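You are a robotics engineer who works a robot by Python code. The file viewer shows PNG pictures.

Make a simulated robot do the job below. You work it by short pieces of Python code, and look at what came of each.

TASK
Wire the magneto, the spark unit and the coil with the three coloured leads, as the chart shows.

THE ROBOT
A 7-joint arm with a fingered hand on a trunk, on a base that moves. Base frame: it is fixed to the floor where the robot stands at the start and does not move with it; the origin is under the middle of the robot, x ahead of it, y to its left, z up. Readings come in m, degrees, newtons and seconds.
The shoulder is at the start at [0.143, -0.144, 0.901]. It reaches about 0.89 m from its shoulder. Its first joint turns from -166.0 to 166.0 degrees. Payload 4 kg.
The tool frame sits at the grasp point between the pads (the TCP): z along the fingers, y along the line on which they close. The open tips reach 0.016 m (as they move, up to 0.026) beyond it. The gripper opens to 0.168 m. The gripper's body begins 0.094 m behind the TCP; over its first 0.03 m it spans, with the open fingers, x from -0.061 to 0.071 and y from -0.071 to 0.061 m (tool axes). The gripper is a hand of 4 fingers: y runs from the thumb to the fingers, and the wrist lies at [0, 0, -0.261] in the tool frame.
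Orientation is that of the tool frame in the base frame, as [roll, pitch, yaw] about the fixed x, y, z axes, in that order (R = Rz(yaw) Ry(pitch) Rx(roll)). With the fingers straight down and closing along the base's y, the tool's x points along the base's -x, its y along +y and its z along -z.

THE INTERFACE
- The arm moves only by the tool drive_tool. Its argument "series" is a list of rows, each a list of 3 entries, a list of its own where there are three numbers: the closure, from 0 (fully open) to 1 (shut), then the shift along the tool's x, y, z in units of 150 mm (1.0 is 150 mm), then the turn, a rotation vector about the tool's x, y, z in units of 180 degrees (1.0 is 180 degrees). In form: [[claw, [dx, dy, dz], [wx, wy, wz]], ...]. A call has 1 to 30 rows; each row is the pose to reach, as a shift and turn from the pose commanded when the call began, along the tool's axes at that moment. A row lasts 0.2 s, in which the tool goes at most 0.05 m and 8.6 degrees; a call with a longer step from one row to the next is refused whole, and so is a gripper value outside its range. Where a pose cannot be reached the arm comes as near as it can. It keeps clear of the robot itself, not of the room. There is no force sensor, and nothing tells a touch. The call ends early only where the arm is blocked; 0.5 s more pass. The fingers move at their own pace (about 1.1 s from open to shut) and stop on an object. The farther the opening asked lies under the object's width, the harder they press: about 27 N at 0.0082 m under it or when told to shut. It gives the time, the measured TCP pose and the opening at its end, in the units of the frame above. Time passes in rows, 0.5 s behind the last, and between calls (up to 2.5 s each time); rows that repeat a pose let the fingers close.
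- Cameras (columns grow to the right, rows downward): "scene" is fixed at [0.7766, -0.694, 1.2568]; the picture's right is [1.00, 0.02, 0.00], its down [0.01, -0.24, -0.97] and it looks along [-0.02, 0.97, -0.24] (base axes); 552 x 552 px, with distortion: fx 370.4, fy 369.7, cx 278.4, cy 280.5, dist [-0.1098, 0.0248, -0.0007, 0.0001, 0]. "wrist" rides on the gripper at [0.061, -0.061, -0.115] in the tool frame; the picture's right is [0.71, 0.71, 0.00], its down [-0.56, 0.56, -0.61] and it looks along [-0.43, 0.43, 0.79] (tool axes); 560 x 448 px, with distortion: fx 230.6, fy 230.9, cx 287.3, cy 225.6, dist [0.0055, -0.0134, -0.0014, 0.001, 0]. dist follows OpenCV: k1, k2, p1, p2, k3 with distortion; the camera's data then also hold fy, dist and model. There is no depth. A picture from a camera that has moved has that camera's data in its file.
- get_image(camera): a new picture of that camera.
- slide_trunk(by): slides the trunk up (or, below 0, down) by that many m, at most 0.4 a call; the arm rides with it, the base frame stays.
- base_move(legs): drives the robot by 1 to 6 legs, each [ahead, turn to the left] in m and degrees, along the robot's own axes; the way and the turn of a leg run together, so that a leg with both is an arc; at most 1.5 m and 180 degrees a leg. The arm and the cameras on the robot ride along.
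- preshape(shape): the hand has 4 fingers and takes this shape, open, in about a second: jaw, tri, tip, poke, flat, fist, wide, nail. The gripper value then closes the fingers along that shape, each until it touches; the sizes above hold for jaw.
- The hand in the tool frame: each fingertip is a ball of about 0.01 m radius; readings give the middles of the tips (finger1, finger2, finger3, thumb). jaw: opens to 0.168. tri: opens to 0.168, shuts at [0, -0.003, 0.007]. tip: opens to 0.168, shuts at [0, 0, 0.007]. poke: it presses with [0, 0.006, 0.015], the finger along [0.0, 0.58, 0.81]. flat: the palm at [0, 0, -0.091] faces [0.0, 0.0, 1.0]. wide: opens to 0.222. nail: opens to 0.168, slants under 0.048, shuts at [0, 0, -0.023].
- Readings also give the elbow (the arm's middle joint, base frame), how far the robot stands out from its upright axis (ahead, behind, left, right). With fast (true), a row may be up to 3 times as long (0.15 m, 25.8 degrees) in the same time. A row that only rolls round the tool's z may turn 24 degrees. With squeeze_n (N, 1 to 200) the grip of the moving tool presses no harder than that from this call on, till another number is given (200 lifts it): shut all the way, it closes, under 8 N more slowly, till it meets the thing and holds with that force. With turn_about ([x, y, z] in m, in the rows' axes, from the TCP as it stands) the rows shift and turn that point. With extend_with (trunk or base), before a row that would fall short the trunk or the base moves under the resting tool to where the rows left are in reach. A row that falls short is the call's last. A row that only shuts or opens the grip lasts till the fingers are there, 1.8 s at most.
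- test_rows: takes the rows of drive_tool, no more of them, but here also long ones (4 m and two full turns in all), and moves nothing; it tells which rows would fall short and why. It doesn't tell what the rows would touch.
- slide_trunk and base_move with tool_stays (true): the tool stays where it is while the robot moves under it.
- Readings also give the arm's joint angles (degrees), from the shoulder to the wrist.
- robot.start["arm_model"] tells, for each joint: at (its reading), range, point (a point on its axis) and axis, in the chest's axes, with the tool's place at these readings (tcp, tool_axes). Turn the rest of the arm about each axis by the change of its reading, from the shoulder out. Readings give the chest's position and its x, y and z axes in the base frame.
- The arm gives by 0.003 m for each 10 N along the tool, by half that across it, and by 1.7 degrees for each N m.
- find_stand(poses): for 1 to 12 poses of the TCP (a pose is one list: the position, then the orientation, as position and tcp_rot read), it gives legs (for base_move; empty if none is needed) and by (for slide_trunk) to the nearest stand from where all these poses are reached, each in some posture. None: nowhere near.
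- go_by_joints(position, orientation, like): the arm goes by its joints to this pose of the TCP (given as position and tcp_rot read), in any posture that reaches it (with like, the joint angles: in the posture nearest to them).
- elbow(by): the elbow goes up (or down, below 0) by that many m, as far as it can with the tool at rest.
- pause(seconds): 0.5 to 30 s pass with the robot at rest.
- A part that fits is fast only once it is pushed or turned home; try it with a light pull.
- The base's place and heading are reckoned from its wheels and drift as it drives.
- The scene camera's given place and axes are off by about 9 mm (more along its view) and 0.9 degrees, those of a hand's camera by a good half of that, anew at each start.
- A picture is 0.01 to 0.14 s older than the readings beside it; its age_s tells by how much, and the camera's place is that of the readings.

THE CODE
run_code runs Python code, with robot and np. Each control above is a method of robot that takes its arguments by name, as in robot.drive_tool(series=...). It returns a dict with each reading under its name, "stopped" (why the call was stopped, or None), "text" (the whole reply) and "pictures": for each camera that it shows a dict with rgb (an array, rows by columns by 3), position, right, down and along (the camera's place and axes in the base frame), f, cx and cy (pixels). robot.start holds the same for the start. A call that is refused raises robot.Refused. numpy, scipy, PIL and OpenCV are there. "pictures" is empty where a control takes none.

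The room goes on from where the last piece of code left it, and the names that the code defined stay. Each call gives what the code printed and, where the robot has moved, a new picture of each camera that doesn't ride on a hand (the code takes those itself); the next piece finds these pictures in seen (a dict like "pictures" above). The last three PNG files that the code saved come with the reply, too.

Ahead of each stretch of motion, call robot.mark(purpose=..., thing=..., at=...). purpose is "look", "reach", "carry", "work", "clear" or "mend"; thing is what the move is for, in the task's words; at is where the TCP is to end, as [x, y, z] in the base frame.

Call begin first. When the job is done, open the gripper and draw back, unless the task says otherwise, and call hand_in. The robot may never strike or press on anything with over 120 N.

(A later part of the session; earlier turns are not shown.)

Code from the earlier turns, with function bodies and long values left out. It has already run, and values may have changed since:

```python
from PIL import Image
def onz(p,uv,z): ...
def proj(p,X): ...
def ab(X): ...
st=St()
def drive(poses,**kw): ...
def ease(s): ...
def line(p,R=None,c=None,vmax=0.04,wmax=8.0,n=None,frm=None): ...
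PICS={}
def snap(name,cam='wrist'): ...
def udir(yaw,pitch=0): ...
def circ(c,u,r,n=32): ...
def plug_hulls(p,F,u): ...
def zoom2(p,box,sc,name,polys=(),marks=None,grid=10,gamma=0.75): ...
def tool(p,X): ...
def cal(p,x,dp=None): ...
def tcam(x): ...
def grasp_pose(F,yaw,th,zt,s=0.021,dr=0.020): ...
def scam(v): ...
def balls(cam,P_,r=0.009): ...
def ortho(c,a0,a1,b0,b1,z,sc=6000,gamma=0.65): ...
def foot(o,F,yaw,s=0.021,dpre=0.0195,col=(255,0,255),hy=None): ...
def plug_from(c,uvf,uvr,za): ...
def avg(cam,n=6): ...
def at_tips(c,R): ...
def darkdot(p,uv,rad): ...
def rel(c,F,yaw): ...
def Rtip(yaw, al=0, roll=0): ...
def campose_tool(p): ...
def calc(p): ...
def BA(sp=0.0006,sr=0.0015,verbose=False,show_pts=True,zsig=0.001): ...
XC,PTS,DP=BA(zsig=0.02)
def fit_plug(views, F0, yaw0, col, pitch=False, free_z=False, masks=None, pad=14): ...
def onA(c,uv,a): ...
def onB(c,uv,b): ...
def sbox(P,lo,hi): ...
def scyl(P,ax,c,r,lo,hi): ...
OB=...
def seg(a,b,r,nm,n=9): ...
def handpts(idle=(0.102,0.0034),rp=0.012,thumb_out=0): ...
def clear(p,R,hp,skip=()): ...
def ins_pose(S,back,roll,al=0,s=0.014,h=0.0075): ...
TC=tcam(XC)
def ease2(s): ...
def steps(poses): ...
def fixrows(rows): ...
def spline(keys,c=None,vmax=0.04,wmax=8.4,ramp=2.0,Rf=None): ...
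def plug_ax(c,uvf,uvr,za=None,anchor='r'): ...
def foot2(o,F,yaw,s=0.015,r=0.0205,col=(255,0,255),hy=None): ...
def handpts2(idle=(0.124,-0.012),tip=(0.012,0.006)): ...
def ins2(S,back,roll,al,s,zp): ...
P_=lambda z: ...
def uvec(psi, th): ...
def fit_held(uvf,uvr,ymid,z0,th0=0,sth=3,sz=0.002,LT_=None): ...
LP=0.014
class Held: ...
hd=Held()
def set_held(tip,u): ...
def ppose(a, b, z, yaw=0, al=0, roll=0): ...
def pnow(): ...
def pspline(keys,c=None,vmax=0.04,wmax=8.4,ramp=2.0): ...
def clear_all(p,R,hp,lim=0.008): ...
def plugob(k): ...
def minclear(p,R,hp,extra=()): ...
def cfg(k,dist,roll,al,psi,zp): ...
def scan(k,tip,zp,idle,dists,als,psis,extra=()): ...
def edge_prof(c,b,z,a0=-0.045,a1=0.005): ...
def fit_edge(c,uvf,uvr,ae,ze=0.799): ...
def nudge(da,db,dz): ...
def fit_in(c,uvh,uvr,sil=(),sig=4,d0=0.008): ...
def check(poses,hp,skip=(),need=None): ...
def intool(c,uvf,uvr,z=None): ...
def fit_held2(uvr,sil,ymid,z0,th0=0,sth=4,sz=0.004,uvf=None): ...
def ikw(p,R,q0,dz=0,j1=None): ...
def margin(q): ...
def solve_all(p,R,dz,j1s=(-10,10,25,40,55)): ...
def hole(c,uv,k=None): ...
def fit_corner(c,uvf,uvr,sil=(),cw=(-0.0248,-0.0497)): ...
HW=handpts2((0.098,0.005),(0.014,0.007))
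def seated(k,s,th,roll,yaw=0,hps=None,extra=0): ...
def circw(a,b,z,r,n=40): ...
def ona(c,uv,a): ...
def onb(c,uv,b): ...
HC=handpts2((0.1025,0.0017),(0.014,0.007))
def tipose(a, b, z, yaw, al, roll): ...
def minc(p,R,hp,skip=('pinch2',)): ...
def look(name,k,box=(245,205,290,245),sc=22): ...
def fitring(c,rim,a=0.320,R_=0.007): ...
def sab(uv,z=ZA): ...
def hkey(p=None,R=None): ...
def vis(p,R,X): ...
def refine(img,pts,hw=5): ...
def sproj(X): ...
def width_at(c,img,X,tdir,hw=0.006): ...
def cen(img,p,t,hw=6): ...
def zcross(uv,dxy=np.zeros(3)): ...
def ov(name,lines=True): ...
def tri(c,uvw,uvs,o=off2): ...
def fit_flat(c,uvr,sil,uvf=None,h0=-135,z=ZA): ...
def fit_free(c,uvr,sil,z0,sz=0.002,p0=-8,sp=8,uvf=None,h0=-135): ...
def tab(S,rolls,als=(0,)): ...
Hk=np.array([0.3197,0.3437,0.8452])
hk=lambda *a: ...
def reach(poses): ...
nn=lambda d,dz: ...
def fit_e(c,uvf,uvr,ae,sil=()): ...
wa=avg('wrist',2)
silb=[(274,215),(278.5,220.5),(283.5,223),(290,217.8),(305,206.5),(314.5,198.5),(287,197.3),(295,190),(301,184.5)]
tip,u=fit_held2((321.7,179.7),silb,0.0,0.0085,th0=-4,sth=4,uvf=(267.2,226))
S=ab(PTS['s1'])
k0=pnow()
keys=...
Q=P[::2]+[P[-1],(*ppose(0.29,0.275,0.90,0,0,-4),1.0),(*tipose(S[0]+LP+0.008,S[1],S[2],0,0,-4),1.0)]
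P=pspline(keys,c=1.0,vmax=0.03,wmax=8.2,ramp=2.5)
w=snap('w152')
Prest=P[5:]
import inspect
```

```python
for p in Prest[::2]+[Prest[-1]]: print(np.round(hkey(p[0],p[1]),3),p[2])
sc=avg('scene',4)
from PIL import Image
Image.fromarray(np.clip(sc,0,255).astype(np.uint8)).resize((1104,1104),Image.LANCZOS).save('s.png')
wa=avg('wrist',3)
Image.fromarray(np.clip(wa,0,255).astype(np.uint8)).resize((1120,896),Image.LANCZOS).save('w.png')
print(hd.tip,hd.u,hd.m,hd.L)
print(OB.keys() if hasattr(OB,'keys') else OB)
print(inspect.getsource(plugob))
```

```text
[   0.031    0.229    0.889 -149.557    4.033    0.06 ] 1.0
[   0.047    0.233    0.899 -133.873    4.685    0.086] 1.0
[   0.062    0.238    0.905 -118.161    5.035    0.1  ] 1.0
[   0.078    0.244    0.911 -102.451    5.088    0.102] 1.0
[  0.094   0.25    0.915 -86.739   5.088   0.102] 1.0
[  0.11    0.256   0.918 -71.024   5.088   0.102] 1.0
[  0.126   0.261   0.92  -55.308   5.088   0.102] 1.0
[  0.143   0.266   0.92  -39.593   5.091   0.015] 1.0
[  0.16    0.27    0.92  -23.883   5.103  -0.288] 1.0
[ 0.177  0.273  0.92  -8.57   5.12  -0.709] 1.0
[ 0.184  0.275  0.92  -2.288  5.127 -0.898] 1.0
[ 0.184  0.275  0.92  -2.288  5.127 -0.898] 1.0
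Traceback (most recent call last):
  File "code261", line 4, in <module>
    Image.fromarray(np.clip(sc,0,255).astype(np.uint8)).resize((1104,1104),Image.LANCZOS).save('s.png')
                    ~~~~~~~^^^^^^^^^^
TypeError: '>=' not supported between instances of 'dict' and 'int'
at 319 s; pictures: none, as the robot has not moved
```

```python
from PIL import Image
def sv(p,name,sc=2):
    a=np.clip(p['rgb'],0,255).astype(np.uint8)
    Image.fromarray(a).resize((a.shape[1]*sc,a.shape[0]*sc),Image.LANCZOS).save(name)
sv(sc,'s.png')
wa=avg('wrist',3);sv(wa,'w.png')
print(hd.tip,hd.u,hd.m,hd.L)
print(OB)
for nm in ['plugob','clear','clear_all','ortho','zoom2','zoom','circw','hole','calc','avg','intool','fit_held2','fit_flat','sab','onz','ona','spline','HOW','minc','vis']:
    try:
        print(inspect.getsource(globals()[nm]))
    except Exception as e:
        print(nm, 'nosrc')
print(Hk)
```

```text
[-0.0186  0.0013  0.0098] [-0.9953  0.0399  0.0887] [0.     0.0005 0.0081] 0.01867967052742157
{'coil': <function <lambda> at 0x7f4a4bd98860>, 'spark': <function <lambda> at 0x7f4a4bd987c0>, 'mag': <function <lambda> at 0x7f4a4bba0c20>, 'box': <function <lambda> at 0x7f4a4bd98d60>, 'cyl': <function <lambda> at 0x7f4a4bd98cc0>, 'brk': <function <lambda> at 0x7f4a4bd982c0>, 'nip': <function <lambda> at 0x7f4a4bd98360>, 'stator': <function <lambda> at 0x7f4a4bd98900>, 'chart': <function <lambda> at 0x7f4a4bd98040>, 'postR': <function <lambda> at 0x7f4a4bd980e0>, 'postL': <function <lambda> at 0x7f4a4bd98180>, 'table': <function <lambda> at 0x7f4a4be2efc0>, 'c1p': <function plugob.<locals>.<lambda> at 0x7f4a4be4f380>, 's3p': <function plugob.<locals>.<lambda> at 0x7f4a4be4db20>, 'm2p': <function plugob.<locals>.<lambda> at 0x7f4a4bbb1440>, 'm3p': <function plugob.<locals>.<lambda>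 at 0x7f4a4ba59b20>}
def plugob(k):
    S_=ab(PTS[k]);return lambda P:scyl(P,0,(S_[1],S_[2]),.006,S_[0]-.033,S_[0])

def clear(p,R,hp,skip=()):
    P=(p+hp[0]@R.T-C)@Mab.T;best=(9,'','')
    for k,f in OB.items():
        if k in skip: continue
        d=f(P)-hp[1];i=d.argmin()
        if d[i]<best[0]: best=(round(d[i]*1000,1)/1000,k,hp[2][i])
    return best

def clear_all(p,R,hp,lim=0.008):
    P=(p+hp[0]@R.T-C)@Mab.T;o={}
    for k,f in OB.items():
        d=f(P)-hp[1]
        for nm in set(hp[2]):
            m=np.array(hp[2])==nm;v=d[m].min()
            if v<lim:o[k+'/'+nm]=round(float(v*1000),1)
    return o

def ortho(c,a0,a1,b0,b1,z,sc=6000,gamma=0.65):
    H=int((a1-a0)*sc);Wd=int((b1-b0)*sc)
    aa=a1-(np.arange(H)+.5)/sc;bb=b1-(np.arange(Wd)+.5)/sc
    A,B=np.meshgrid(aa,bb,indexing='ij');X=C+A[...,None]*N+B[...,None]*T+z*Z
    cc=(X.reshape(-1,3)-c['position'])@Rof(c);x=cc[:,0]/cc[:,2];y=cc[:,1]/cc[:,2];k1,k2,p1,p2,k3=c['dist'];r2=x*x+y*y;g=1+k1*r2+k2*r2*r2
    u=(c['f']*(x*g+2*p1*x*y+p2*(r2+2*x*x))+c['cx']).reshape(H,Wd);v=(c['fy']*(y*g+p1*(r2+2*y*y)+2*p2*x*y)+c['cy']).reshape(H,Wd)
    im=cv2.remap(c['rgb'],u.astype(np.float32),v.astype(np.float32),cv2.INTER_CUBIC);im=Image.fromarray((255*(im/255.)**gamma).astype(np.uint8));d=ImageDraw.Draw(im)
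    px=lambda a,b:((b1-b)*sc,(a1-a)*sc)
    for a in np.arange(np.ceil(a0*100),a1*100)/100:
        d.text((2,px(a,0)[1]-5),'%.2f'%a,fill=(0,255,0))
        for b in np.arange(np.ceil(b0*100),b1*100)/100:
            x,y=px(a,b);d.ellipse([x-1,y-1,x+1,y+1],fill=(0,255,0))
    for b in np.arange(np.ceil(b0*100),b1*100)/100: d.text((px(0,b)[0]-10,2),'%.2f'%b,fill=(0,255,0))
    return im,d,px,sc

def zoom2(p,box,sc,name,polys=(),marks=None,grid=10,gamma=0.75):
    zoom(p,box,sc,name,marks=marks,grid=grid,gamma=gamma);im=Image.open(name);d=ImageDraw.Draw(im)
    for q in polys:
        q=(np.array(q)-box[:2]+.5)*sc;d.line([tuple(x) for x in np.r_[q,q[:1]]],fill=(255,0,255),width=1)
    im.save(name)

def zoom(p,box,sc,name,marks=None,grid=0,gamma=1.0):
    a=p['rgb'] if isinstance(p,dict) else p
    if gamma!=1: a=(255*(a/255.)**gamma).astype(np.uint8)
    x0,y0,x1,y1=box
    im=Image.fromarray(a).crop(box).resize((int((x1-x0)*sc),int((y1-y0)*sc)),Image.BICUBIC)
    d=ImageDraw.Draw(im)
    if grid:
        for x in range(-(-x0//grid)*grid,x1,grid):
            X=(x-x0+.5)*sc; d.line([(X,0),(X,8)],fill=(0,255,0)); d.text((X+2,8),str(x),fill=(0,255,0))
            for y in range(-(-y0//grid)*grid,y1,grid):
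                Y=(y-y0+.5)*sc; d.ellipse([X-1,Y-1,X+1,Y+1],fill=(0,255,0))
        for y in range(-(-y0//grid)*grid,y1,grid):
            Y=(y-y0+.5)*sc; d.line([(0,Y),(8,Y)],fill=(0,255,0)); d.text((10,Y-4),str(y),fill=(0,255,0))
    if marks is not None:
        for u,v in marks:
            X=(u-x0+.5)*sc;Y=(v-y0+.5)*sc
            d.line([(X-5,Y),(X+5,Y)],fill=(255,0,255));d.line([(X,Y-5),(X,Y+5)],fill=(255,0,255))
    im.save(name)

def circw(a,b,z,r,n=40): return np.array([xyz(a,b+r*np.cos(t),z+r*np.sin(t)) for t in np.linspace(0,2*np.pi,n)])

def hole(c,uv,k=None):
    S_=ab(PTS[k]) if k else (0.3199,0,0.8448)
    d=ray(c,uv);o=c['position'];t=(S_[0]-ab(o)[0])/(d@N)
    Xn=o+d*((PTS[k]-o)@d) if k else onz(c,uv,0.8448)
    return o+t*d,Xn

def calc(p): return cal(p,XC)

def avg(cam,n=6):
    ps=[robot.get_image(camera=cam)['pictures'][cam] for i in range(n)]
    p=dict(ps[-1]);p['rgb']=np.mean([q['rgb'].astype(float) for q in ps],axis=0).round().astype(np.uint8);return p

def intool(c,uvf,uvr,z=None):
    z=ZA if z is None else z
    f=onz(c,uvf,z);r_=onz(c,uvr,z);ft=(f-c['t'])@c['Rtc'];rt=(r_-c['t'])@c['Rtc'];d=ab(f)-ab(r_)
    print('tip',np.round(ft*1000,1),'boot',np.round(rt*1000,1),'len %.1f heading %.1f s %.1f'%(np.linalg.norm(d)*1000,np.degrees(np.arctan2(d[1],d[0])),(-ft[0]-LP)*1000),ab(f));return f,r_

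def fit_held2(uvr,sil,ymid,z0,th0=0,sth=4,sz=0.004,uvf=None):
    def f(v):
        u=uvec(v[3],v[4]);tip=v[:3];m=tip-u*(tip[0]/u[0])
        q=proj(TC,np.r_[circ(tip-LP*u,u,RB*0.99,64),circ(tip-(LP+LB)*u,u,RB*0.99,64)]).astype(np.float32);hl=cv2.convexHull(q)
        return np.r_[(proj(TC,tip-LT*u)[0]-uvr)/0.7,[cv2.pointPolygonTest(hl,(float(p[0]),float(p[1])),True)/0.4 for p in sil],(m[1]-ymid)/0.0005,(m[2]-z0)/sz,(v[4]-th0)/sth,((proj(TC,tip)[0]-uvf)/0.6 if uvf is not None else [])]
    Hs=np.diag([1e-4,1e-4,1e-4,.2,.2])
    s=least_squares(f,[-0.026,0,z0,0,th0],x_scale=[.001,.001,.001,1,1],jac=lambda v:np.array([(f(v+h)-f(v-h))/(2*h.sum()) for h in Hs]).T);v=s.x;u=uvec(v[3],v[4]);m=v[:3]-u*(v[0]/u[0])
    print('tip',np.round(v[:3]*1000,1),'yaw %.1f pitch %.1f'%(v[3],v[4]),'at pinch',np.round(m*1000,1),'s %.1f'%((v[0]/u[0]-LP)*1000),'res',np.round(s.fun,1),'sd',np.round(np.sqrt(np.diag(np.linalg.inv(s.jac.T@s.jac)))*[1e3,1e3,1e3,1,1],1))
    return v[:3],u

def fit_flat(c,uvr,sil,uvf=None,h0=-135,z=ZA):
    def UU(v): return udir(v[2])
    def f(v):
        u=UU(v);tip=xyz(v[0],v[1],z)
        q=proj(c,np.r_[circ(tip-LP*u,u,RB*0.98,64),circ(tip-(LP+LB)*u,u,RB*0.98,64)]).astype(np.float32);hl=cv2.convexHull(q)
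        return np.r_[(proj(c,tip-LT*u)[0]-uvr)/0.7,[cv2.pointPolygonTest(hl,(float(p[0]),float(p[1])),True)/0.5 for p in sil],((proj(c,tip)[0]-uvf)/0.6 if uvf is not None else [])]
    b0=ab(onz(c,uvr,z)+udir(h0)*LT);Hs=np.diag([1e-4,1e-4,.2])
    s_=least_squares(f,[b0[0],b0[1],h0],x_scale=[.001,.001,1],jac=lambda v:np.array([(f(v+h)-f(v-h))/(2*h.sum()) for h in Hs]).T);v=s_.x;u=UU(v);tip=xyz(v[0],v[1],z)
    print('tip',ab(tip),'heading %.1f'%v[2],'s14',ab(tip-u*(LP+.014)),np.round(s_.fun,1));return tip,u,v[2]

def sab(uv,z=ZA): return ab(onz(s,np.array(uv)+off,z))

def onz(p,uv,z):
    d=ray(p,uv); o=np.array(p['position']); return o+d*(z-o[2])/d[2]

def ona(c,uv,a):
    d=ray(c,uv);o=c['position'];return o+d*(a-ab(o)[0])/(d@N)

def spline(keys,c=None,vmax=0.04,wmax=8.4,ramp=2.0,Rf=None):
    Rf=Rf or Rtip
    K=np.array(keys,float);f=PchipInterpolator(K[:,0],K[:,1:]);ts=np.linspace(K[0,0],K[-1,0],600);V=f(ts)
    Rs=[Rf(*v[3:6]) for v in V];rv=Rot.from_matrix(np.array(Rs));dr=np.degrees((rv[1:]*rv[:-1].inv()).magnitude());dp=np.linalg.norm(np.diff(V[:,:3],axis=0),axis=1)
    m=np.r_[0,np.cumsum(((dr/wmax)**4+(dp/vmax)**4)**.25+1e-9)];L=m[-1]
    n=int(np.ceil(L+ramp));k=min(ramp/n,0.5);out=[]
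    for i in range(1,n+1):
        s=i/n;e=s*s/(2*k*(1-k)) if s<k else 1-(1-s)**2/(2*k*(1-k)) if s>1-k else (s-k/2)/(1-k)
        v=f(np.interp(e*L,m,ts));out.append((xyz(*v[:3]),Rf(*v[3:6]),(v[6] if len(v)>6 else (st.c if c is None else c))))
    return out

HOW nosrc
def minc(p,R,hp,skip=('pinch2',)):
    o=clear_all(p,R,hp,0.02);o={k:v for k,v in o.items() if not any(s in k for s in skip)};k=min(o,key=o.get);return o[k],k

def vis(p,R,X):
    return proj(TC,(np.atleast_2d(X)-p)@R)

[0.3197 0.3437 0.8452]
at 319 s; pictures: s.png, w.png
```

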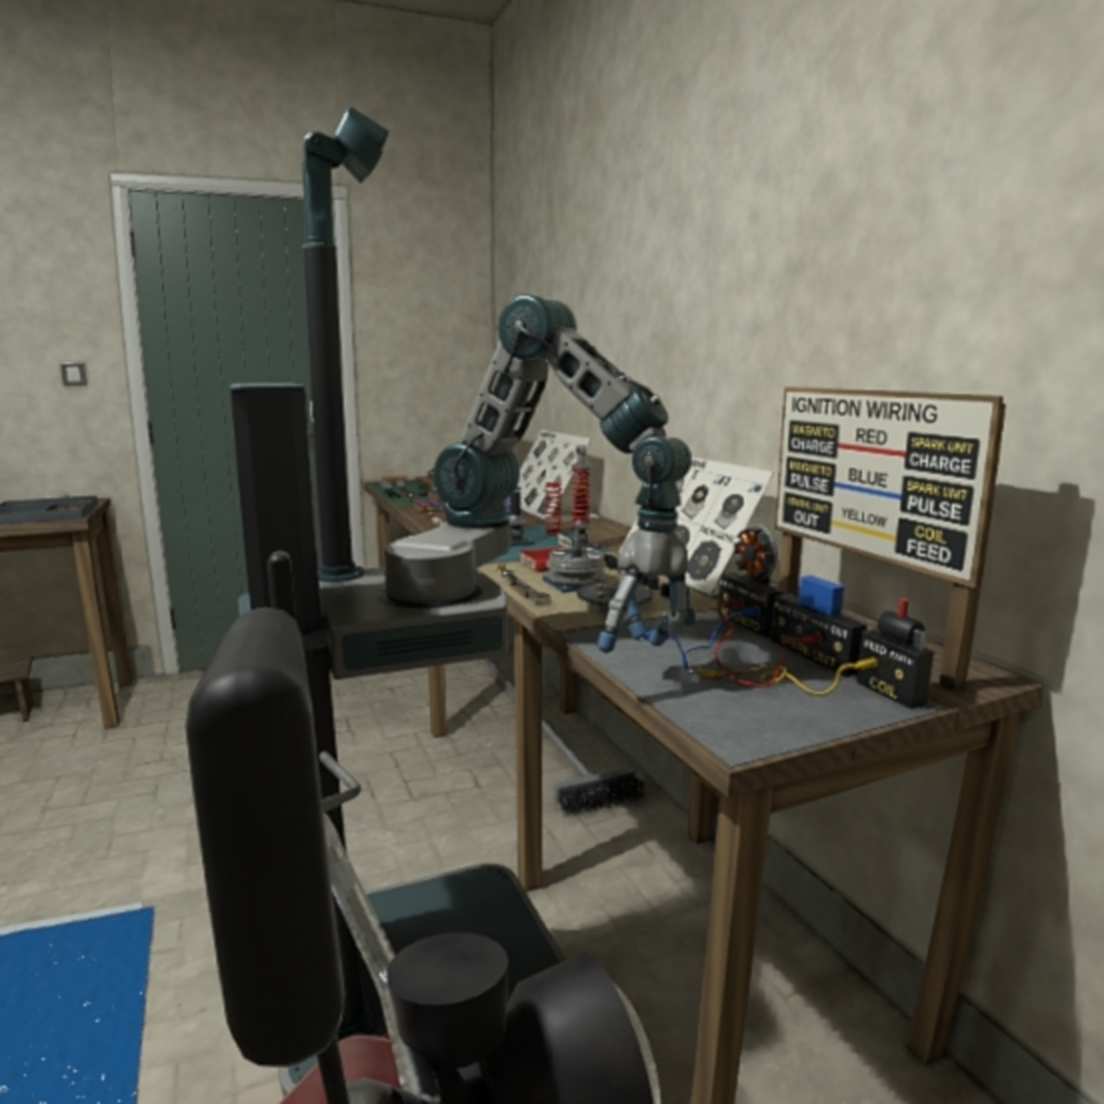

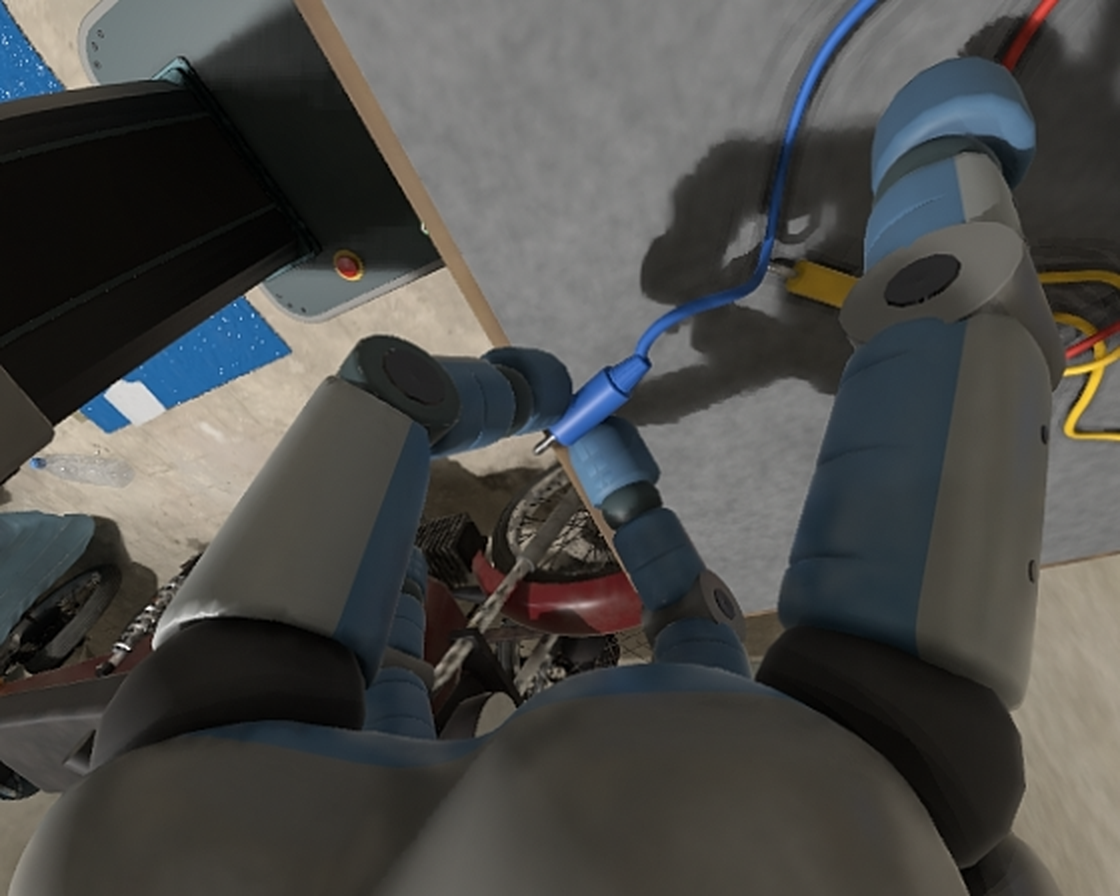

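```python
robot.mark(purpose='carry',thing='blue lead, second plug, to the spark unit PULSE socket',at=[float(x) for x in Prest[-1][0]])
check(Prest,HW,need=0.003)
r=drive(Prest)
w=snap('w153');wa=avg('wrist',4);sv(wa,'w.png')
c=calc(w)
zoom2(wa,(235,150,345,250),9,'b.png',polys=plug_hulls(TC,hd.tip-hd.u*LP,hd.u),gamma=0.6)
```

```text
clearance (np.float64(0.0425), 'spark', 'idleF', 20)
t 323.4 stopped None pos [1.0308 0.4796 0.9204] ab [0.1835 0.2743 0.9204] rot [-179.2, 4.8, -158.1] w 0.0076
  q [-43.4, 79.0, 23.3, 103.8, -3.1, 48.3, -120.6] tips [[0.0973, -0.0006, 0.0054], [0.0001, 0.0123, 0.0067], [-0.0964, -0.0007, 0.0052], [0.0005, -0.0125, 0.0074]]
  err mm [-0.6 -0.6  0.3] deg [-0.03  0.34 -0.28]
at 323 s; pictures: scene, w.png, b.png
```

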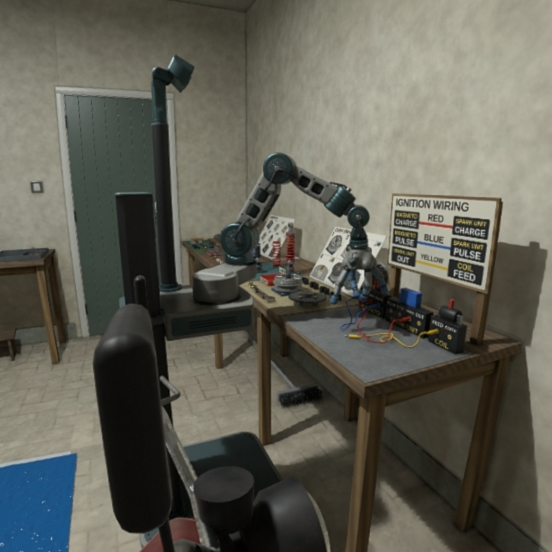

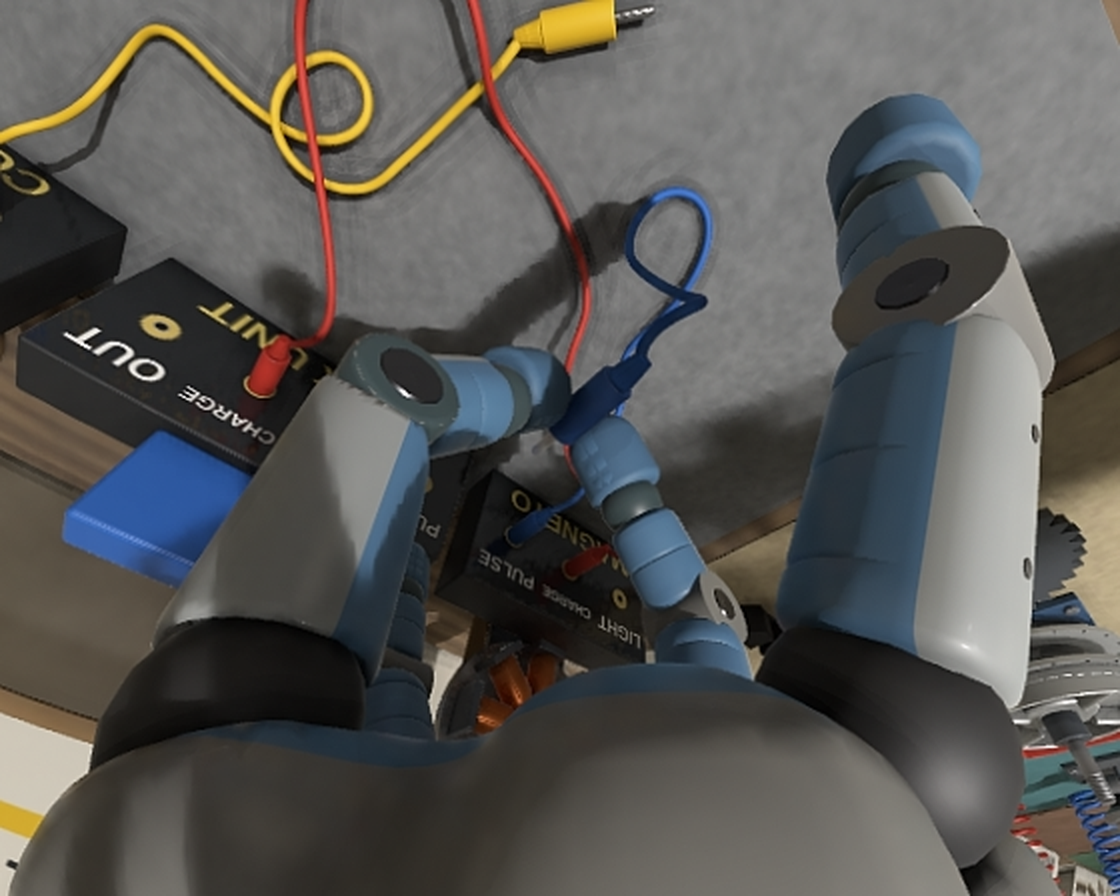

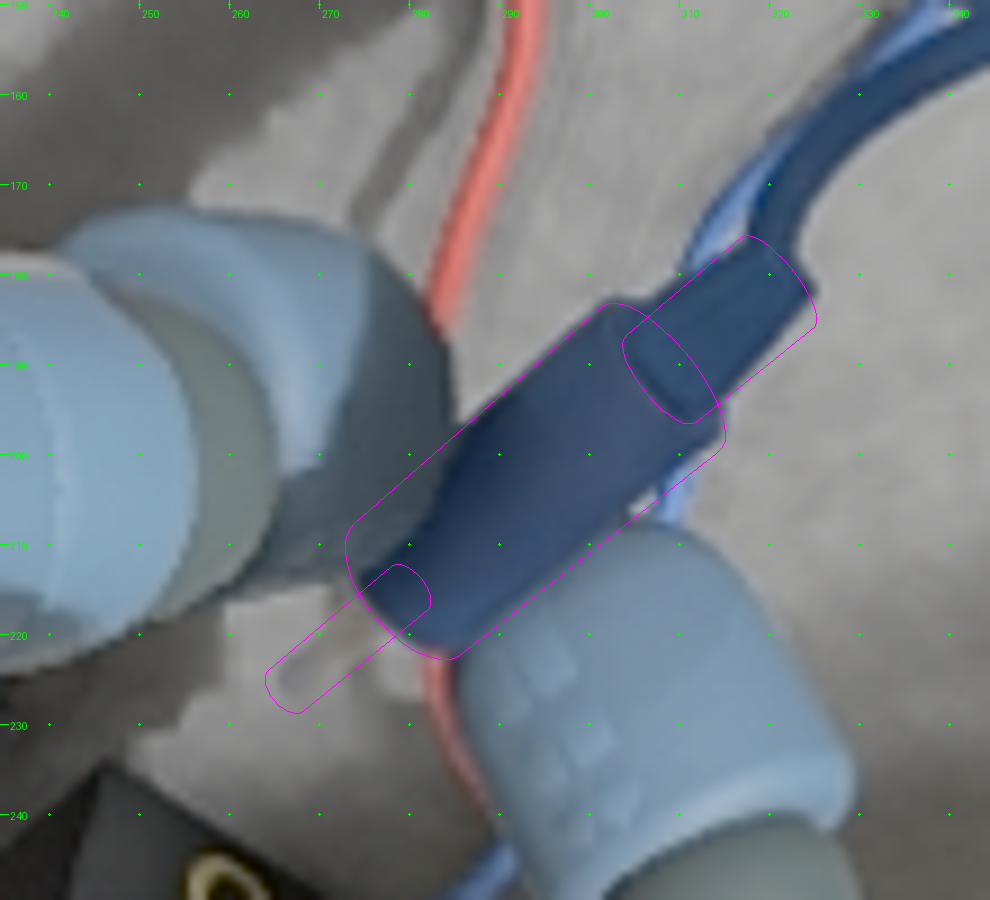

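```python
print(S,pnow())
tab(S,(-2,0,2,4),als=(0,-2))
Hk=np.array([0.3197,S[1]+0.0017,S[2]+0.0004])
apre=S[0]-hd.L-0.003
k0=pnow()
ro=1
keys=[[0]+k0,[1,0.25,0.275,0.905,0,0,ro],[2,0.283,0.2755,0.893,0,-1,ro],[3,0.293,0.2757,0.871,0,-1.5,ro],[4,apre,0.2757,0.8465,0,-1,ro]]
P=pspline(keys,vmax=0.025)
print(len(P),apre);steps(P)
check(P,HW);check(P,HC)
for p in P: print(np.round(ab(p[0]+p[1]@hd.tip),4),clear_all(p[0],p[1],HW))
print(reach(P))
```

```text
[0.3203 0.2743 0.8449] [np.float64(0.18499999999999997), np.float64(0.275), np.float64(0.912), np.float64(6.4335410217971875e-15), np.float64(-5.359245797282131e-17), np.float64(-1.0)]
0 -2 pre {} {} seat {'spark/pinch1': -0.3, 'spark/pinch2': -6.6, 'mag/pinch1': -5.1, 'mag/pinch2': -4.3}
0 0 pre {} {} seat {'spark/pinch1': -1.0, 'spark/pinch2': -6.6, 'mag/pinch1': -4.3, 'mag/pinch2': -4.3}
0 2 pre {} {} seat {'spark/pinch1': -1.4, 'spark/pinch2': -6.6, 'mag/pinch1': -3.3, 'mag/pinch2': -4.2}
0 4 pre {'box/idleF': 8.0} {'box/idleF': 7.9} seat {'spark/pinch1': -1.6, 'spark/pinch2': -6.6, 'mag/pinch1': -2.1, 'mag/pinch2': -3.5}
-2 -2 pre {} {} seat {'spark/pinch1': -0.3, 'spark/pinch2': -6.6, 'mag/pinch1': -5.1, 'mag/pinch2': -4.3}
-2 0 pre {} {} seat {'spark/pinch1': -1.0, 'spark/pinch2': -6.6, 'mag/pinch1': -4.3, 'mag/pinch2': -4.3}
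-2 2 pre {} {} seat {'spark/pinch1': -1.4, 'spark/pinch2': -6.6, 'mag/pinch1': -3.3, 'mag/pinch2': -4.2}
-2 4 pre {'box/idleF': 7.9} {'box/idleF': 7.9} seat {'spark/pinch1': -1.6, 'spark/pinch2': -6.6, 'mag/pinch1': -2.1, 'mag/pinch2': -3.5}
9 0.29862063277226
max step 0.0215 0.8
clearance (np.float64(0.0104), 'spark', 'pinch2', 8)
clearance (np.float64(0.0104), 'spark', 'pinch2', 8)
[0.209  0.275  0.9117] {}
[0.2251 0.275  0.9105] {}
[0.2465 0.275  0.9084] {}
[0.2678 0.275  0.9052] {}
[0.2886 0.2752 0.8998] {}
[0.3055 0.2756 0.8873] {}
[0.3127 0.2757 0.867 ] {}
[0.3165 0.2757 0.8514] {}
[0.3173 0.2757 0.8462] {}
every row is in reach
at 323 s; pictures: scene
```

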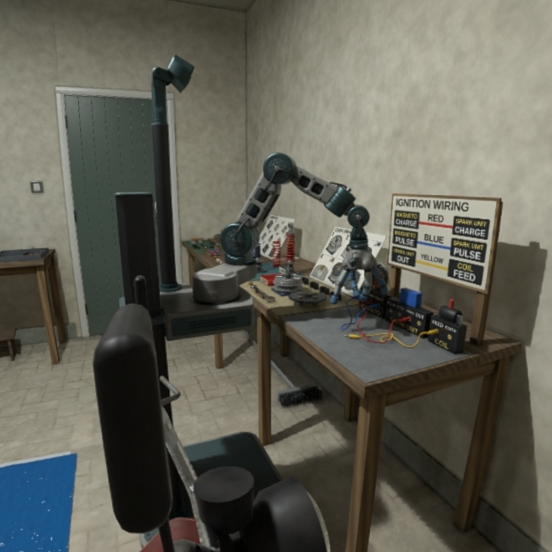

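```python
P=pspline(keys,vmax=0.02)
robot.mark(purpose='carry',thing='blue lead, second plug, to the spark unit PULSE socket',at=[float(x) for x in P[-1][0]])
check(P,HW,need=0.005)
r=drive(P)
w,c,wa=look('w154','s1')
sv(wa,'w.png')
```

```text
clearance (np.float64(0.0104), 'spark', 'pinch2', 9)
t 325.8 stopped None pos [1.134  0.5266 0.8544] ab [0.2969 0.2745 0.8544] rot [178.8, 3.6, -158.0] w 0.0077
  q [-34.3, 61.6, 46.8, 79.2, -4.2, 51.1, -111.5] tips [[0.1012, 0.0003, 0.0027], [0.0001, 0.0123, 0.0067], [-0.1021, 0.0002, 0.0031], [0.0005, -0.0125, 0.0074]]
  err mm [-0.8 -1.  -0.2] deg [-0.04  0.47 -0.03]
pin [0.3159 0.2753 0.8456] cmd pin [0.3173 0.2757 0.8462]
at 326 s; pictures: scene, a.png, b.png, w.png
```

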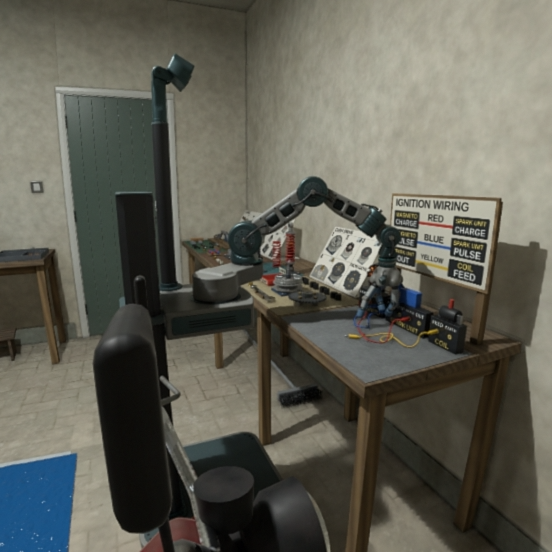

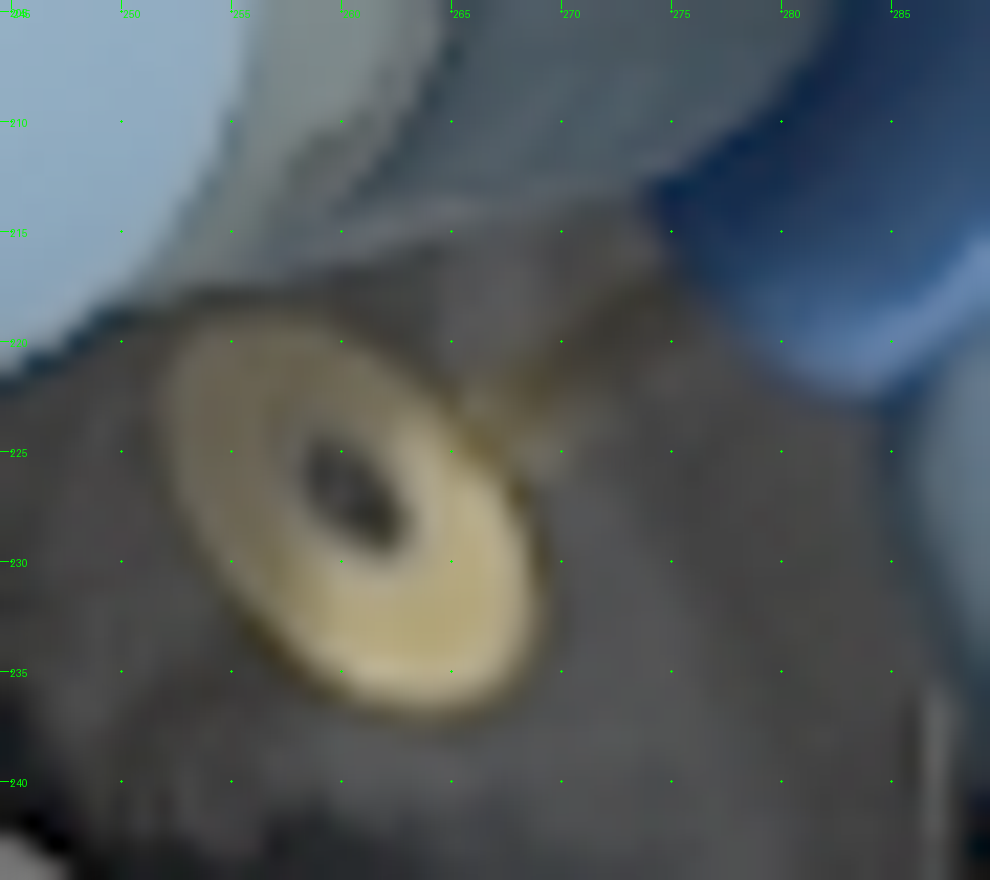

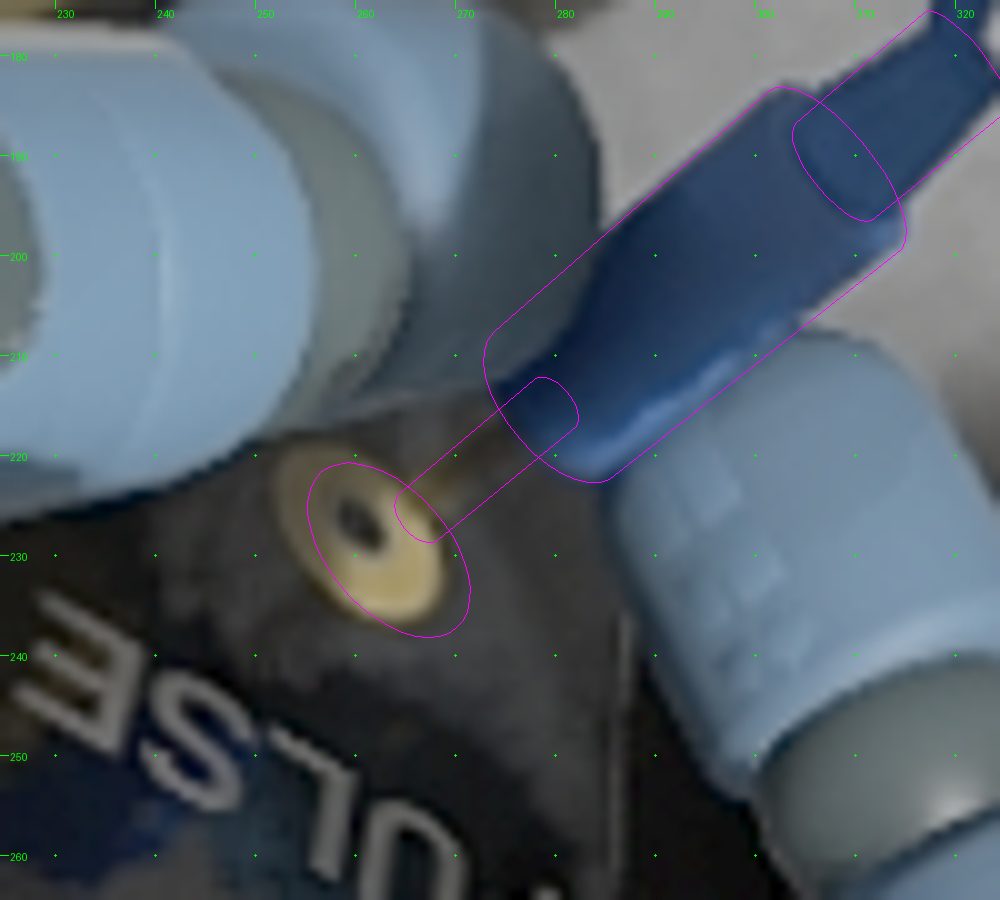

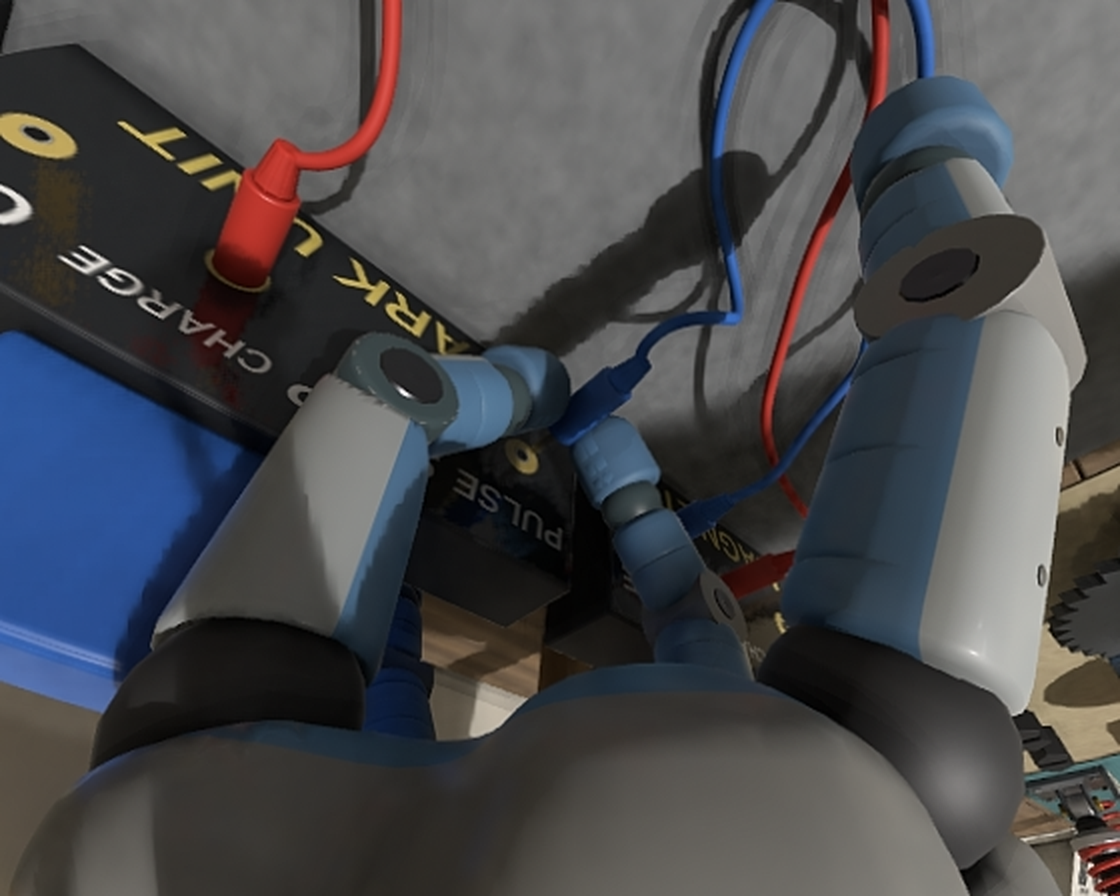

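```python
uv=(260.55,227.7)
for a_ in (0.319,0.3197,0.3203,0.321): print(a_,ab(ona(c,uv,a_)))
print('onz',ab(onz(c,uv,0.8448)),ab(onz(c,uv,0.8452)))
tipw=c['t']+c['Rtc']@hd.tip;print(ab(tipw),proj(c,tipw), ab(tipw+c['Rtc']@hd.u*0.004),proj(c,tipw+c['Rtc']@hd.u*0.004))
# earlier view for triangulation
c3=calc(PICS['w153'])
print(proj(c3,PTS['s1']),proj(c3,PTS['m3']),proj(c3,PTS['s4']),proj(c,PTS['s4']),proj(c,PTS['s3']))
zoom2(wa,(0,45,50,90),20,'a.png',gamma=0.6,grid=5)
zoom2(PICS['w153'],(60,145,110,185),20,'b.png',gamma=0.6,grid=5)
```

```text
0.319 [0.319  0.273  0.8464]
0.3197 [0.3197 0.2734 0.8456]
0.3203 [0.3203 0.2737 0.8448]
0.321 [0.321  0.2742 0.8439]
onz [0.3203 0.2737 0.8448] [0.32   0.2736 0.8452]
[0.3159 0.2753 0.8456] [[266.3267 226.2273]] [0.3199 0.2753 0.8455] [[262.6408 229.2888]]
[[209.8061 241.121 ]] [[256.0913 268.4085]] [[ 79.0456 162.8656]] [[16.4724 65.7539]] [[119.2134 134.7547]]
at 326 s; pictures: a.png, b.png
```

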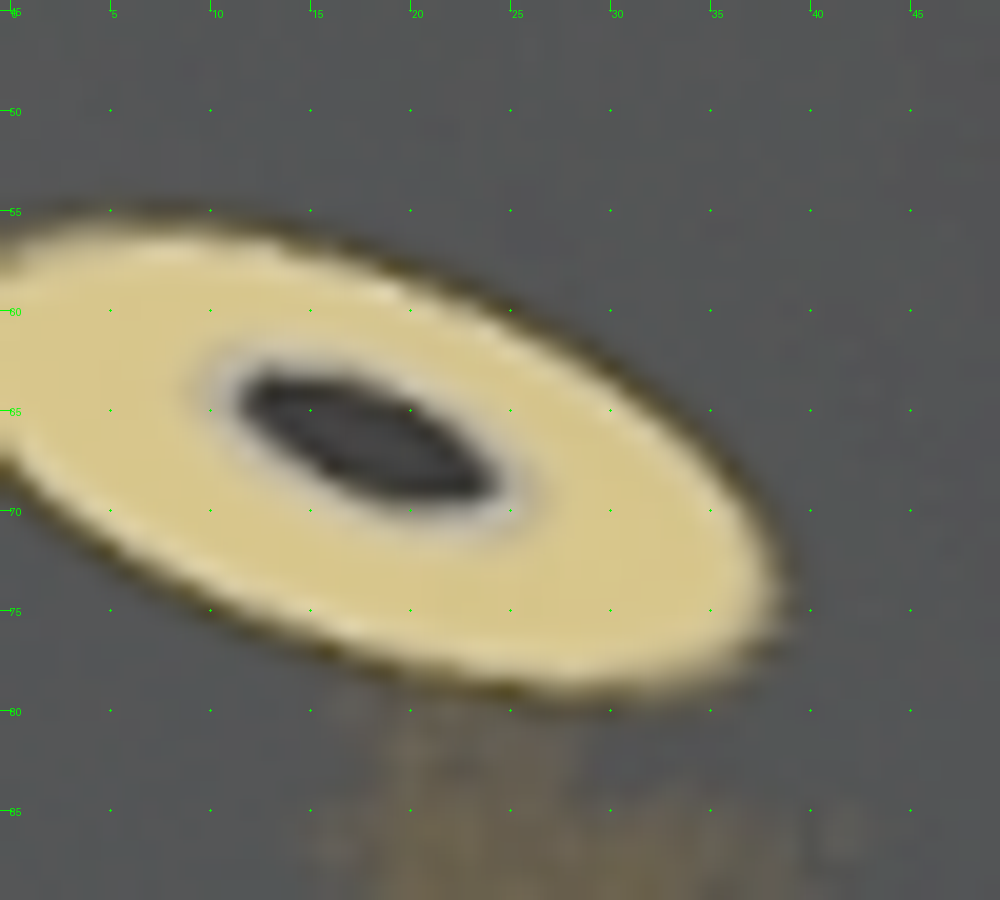

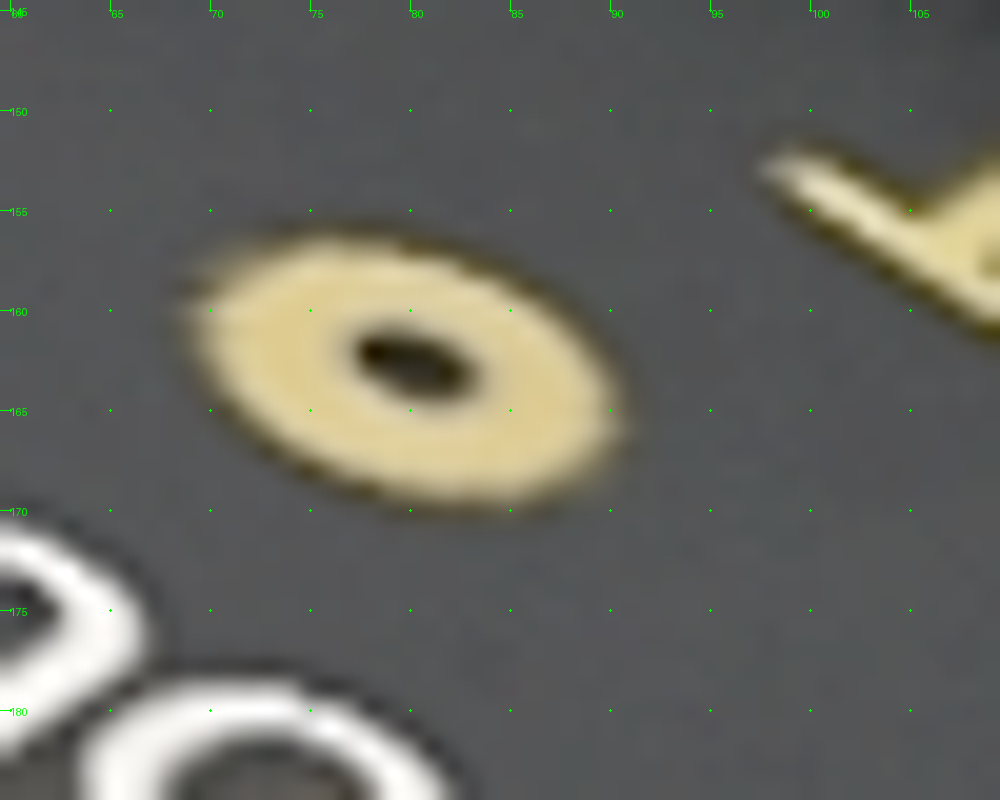

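```python
Hk=np.array([0.3200,0.2736,0.8452])
tgt=nudge(0.003,-0.0016,-0.0002)
robot.mark(purpose='work',thing='blue plug into the spark unit PULSE socket',at=[float(x) for x in tgt])
r=drive(line(tgt,n=2))
w,c,wa=look('w155','s1')
print(ab(ona(c,(260.55,227.7),0.32)))
```

```text
t 326.7 stopped None pos [1.1372 0.5285 0.8536] ab [0.3006 0.2749 0.8536] rot [178.8, 3.7, -158.1] w 0.0077
  q [-33.8, 61.0, 47.2, 78.4, -4.2, 51.4, -111.4] tips [[0.1012, 0.0003, 0.0027], [0.0001, 0.0123, 0.0067], [-0.1021, 0.0002, 0.0031], [0.0005, -0.0125, 0.0074]]
  err mm [-1.   1.1 -0.8] deg [-0.    0.37 -0.13]
pin [0.3189 0.2751 0.8458] cmd pin [0.3203 0.2741 0.846 ]
[0.32   0.2715 0.8491]
at 327 s; pictures: scene, a.png, b.png
```

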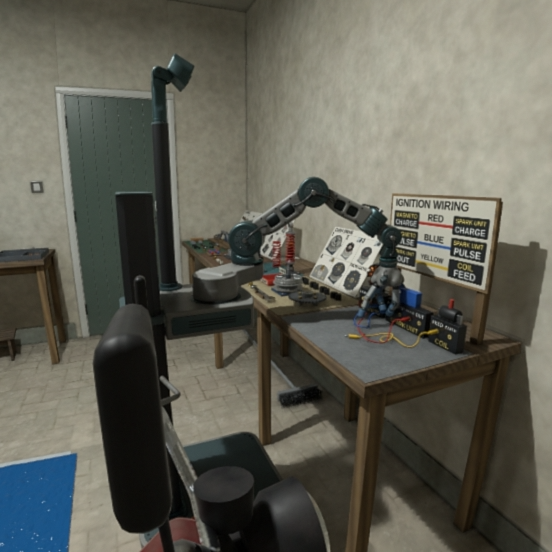

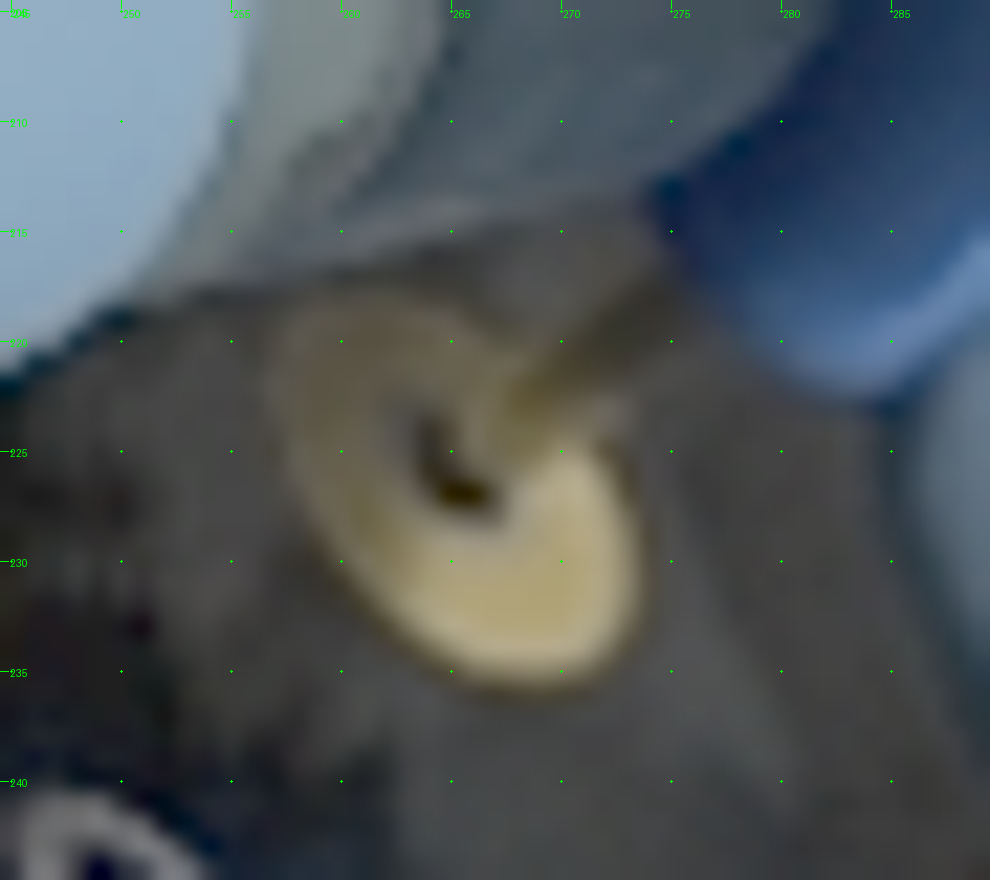

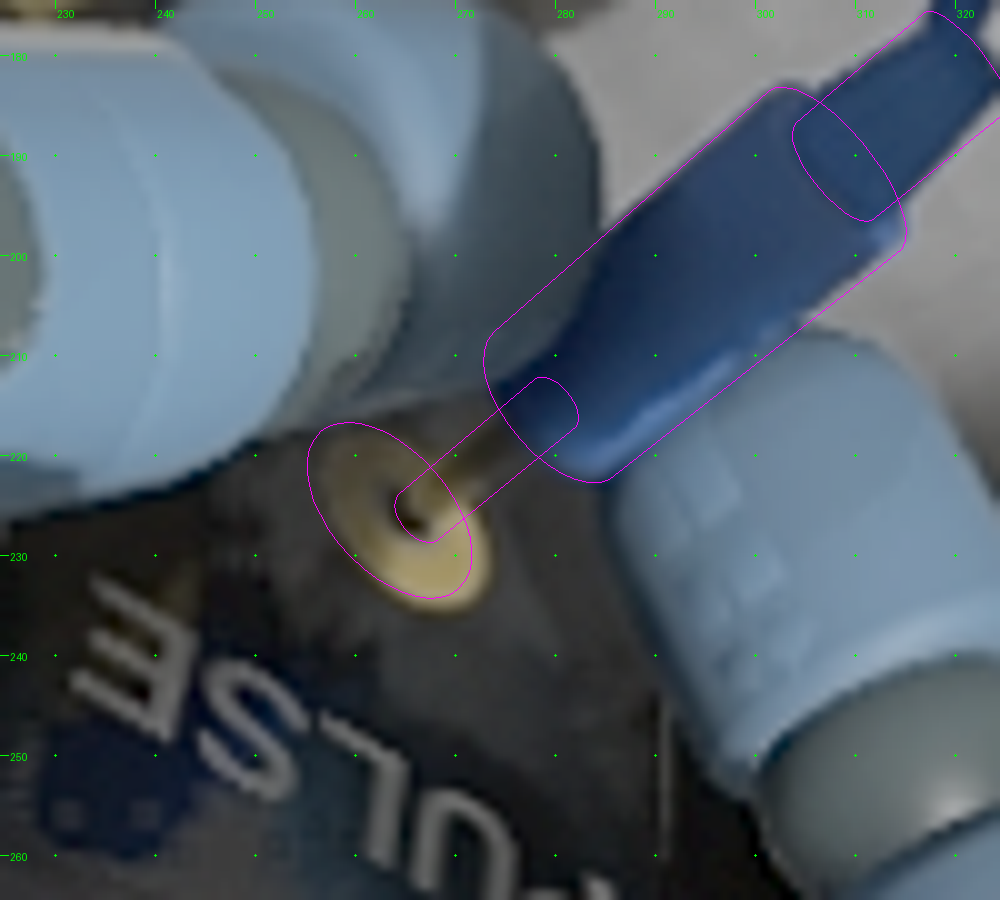

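```python
tgt=nudge(0.0085,0,-0.0002)
robot.mark(purpose='work',thing='blue plug into the spark unit PULSE socket',at=[float(x) for x in tgt])
r=drive(line(tgt,n=4),squeeze_n=14)
w,c,wa=look('w156','s1')
```

```text
t 328.0 stopped None pos [1.142  0.5291 0.852 ] ab [0.3052 0.2734 0.852 ] rot [178.9, 3.6, -158.2] w 0.008
  q [-32.8, 59.4, 48.2, 76.7, -4.2, 52.3, -110.7] tips [[0.0981, 0.0001, 0.0051], [0.0001, 0.0123, 0.0067], [-0.0982, 0.0003, 0.0048], [-0.0007, -0.0121, 0.006]]
  err mm [-3.9 -1.8 -2.2] deg [-0.13  0.43 -0.23]
pin [0.3245 0.2746 0.8444] cmd pin [0.3288 0.2741 0.8458]
at 328 s; pictures: scene, a.png, b.png
```

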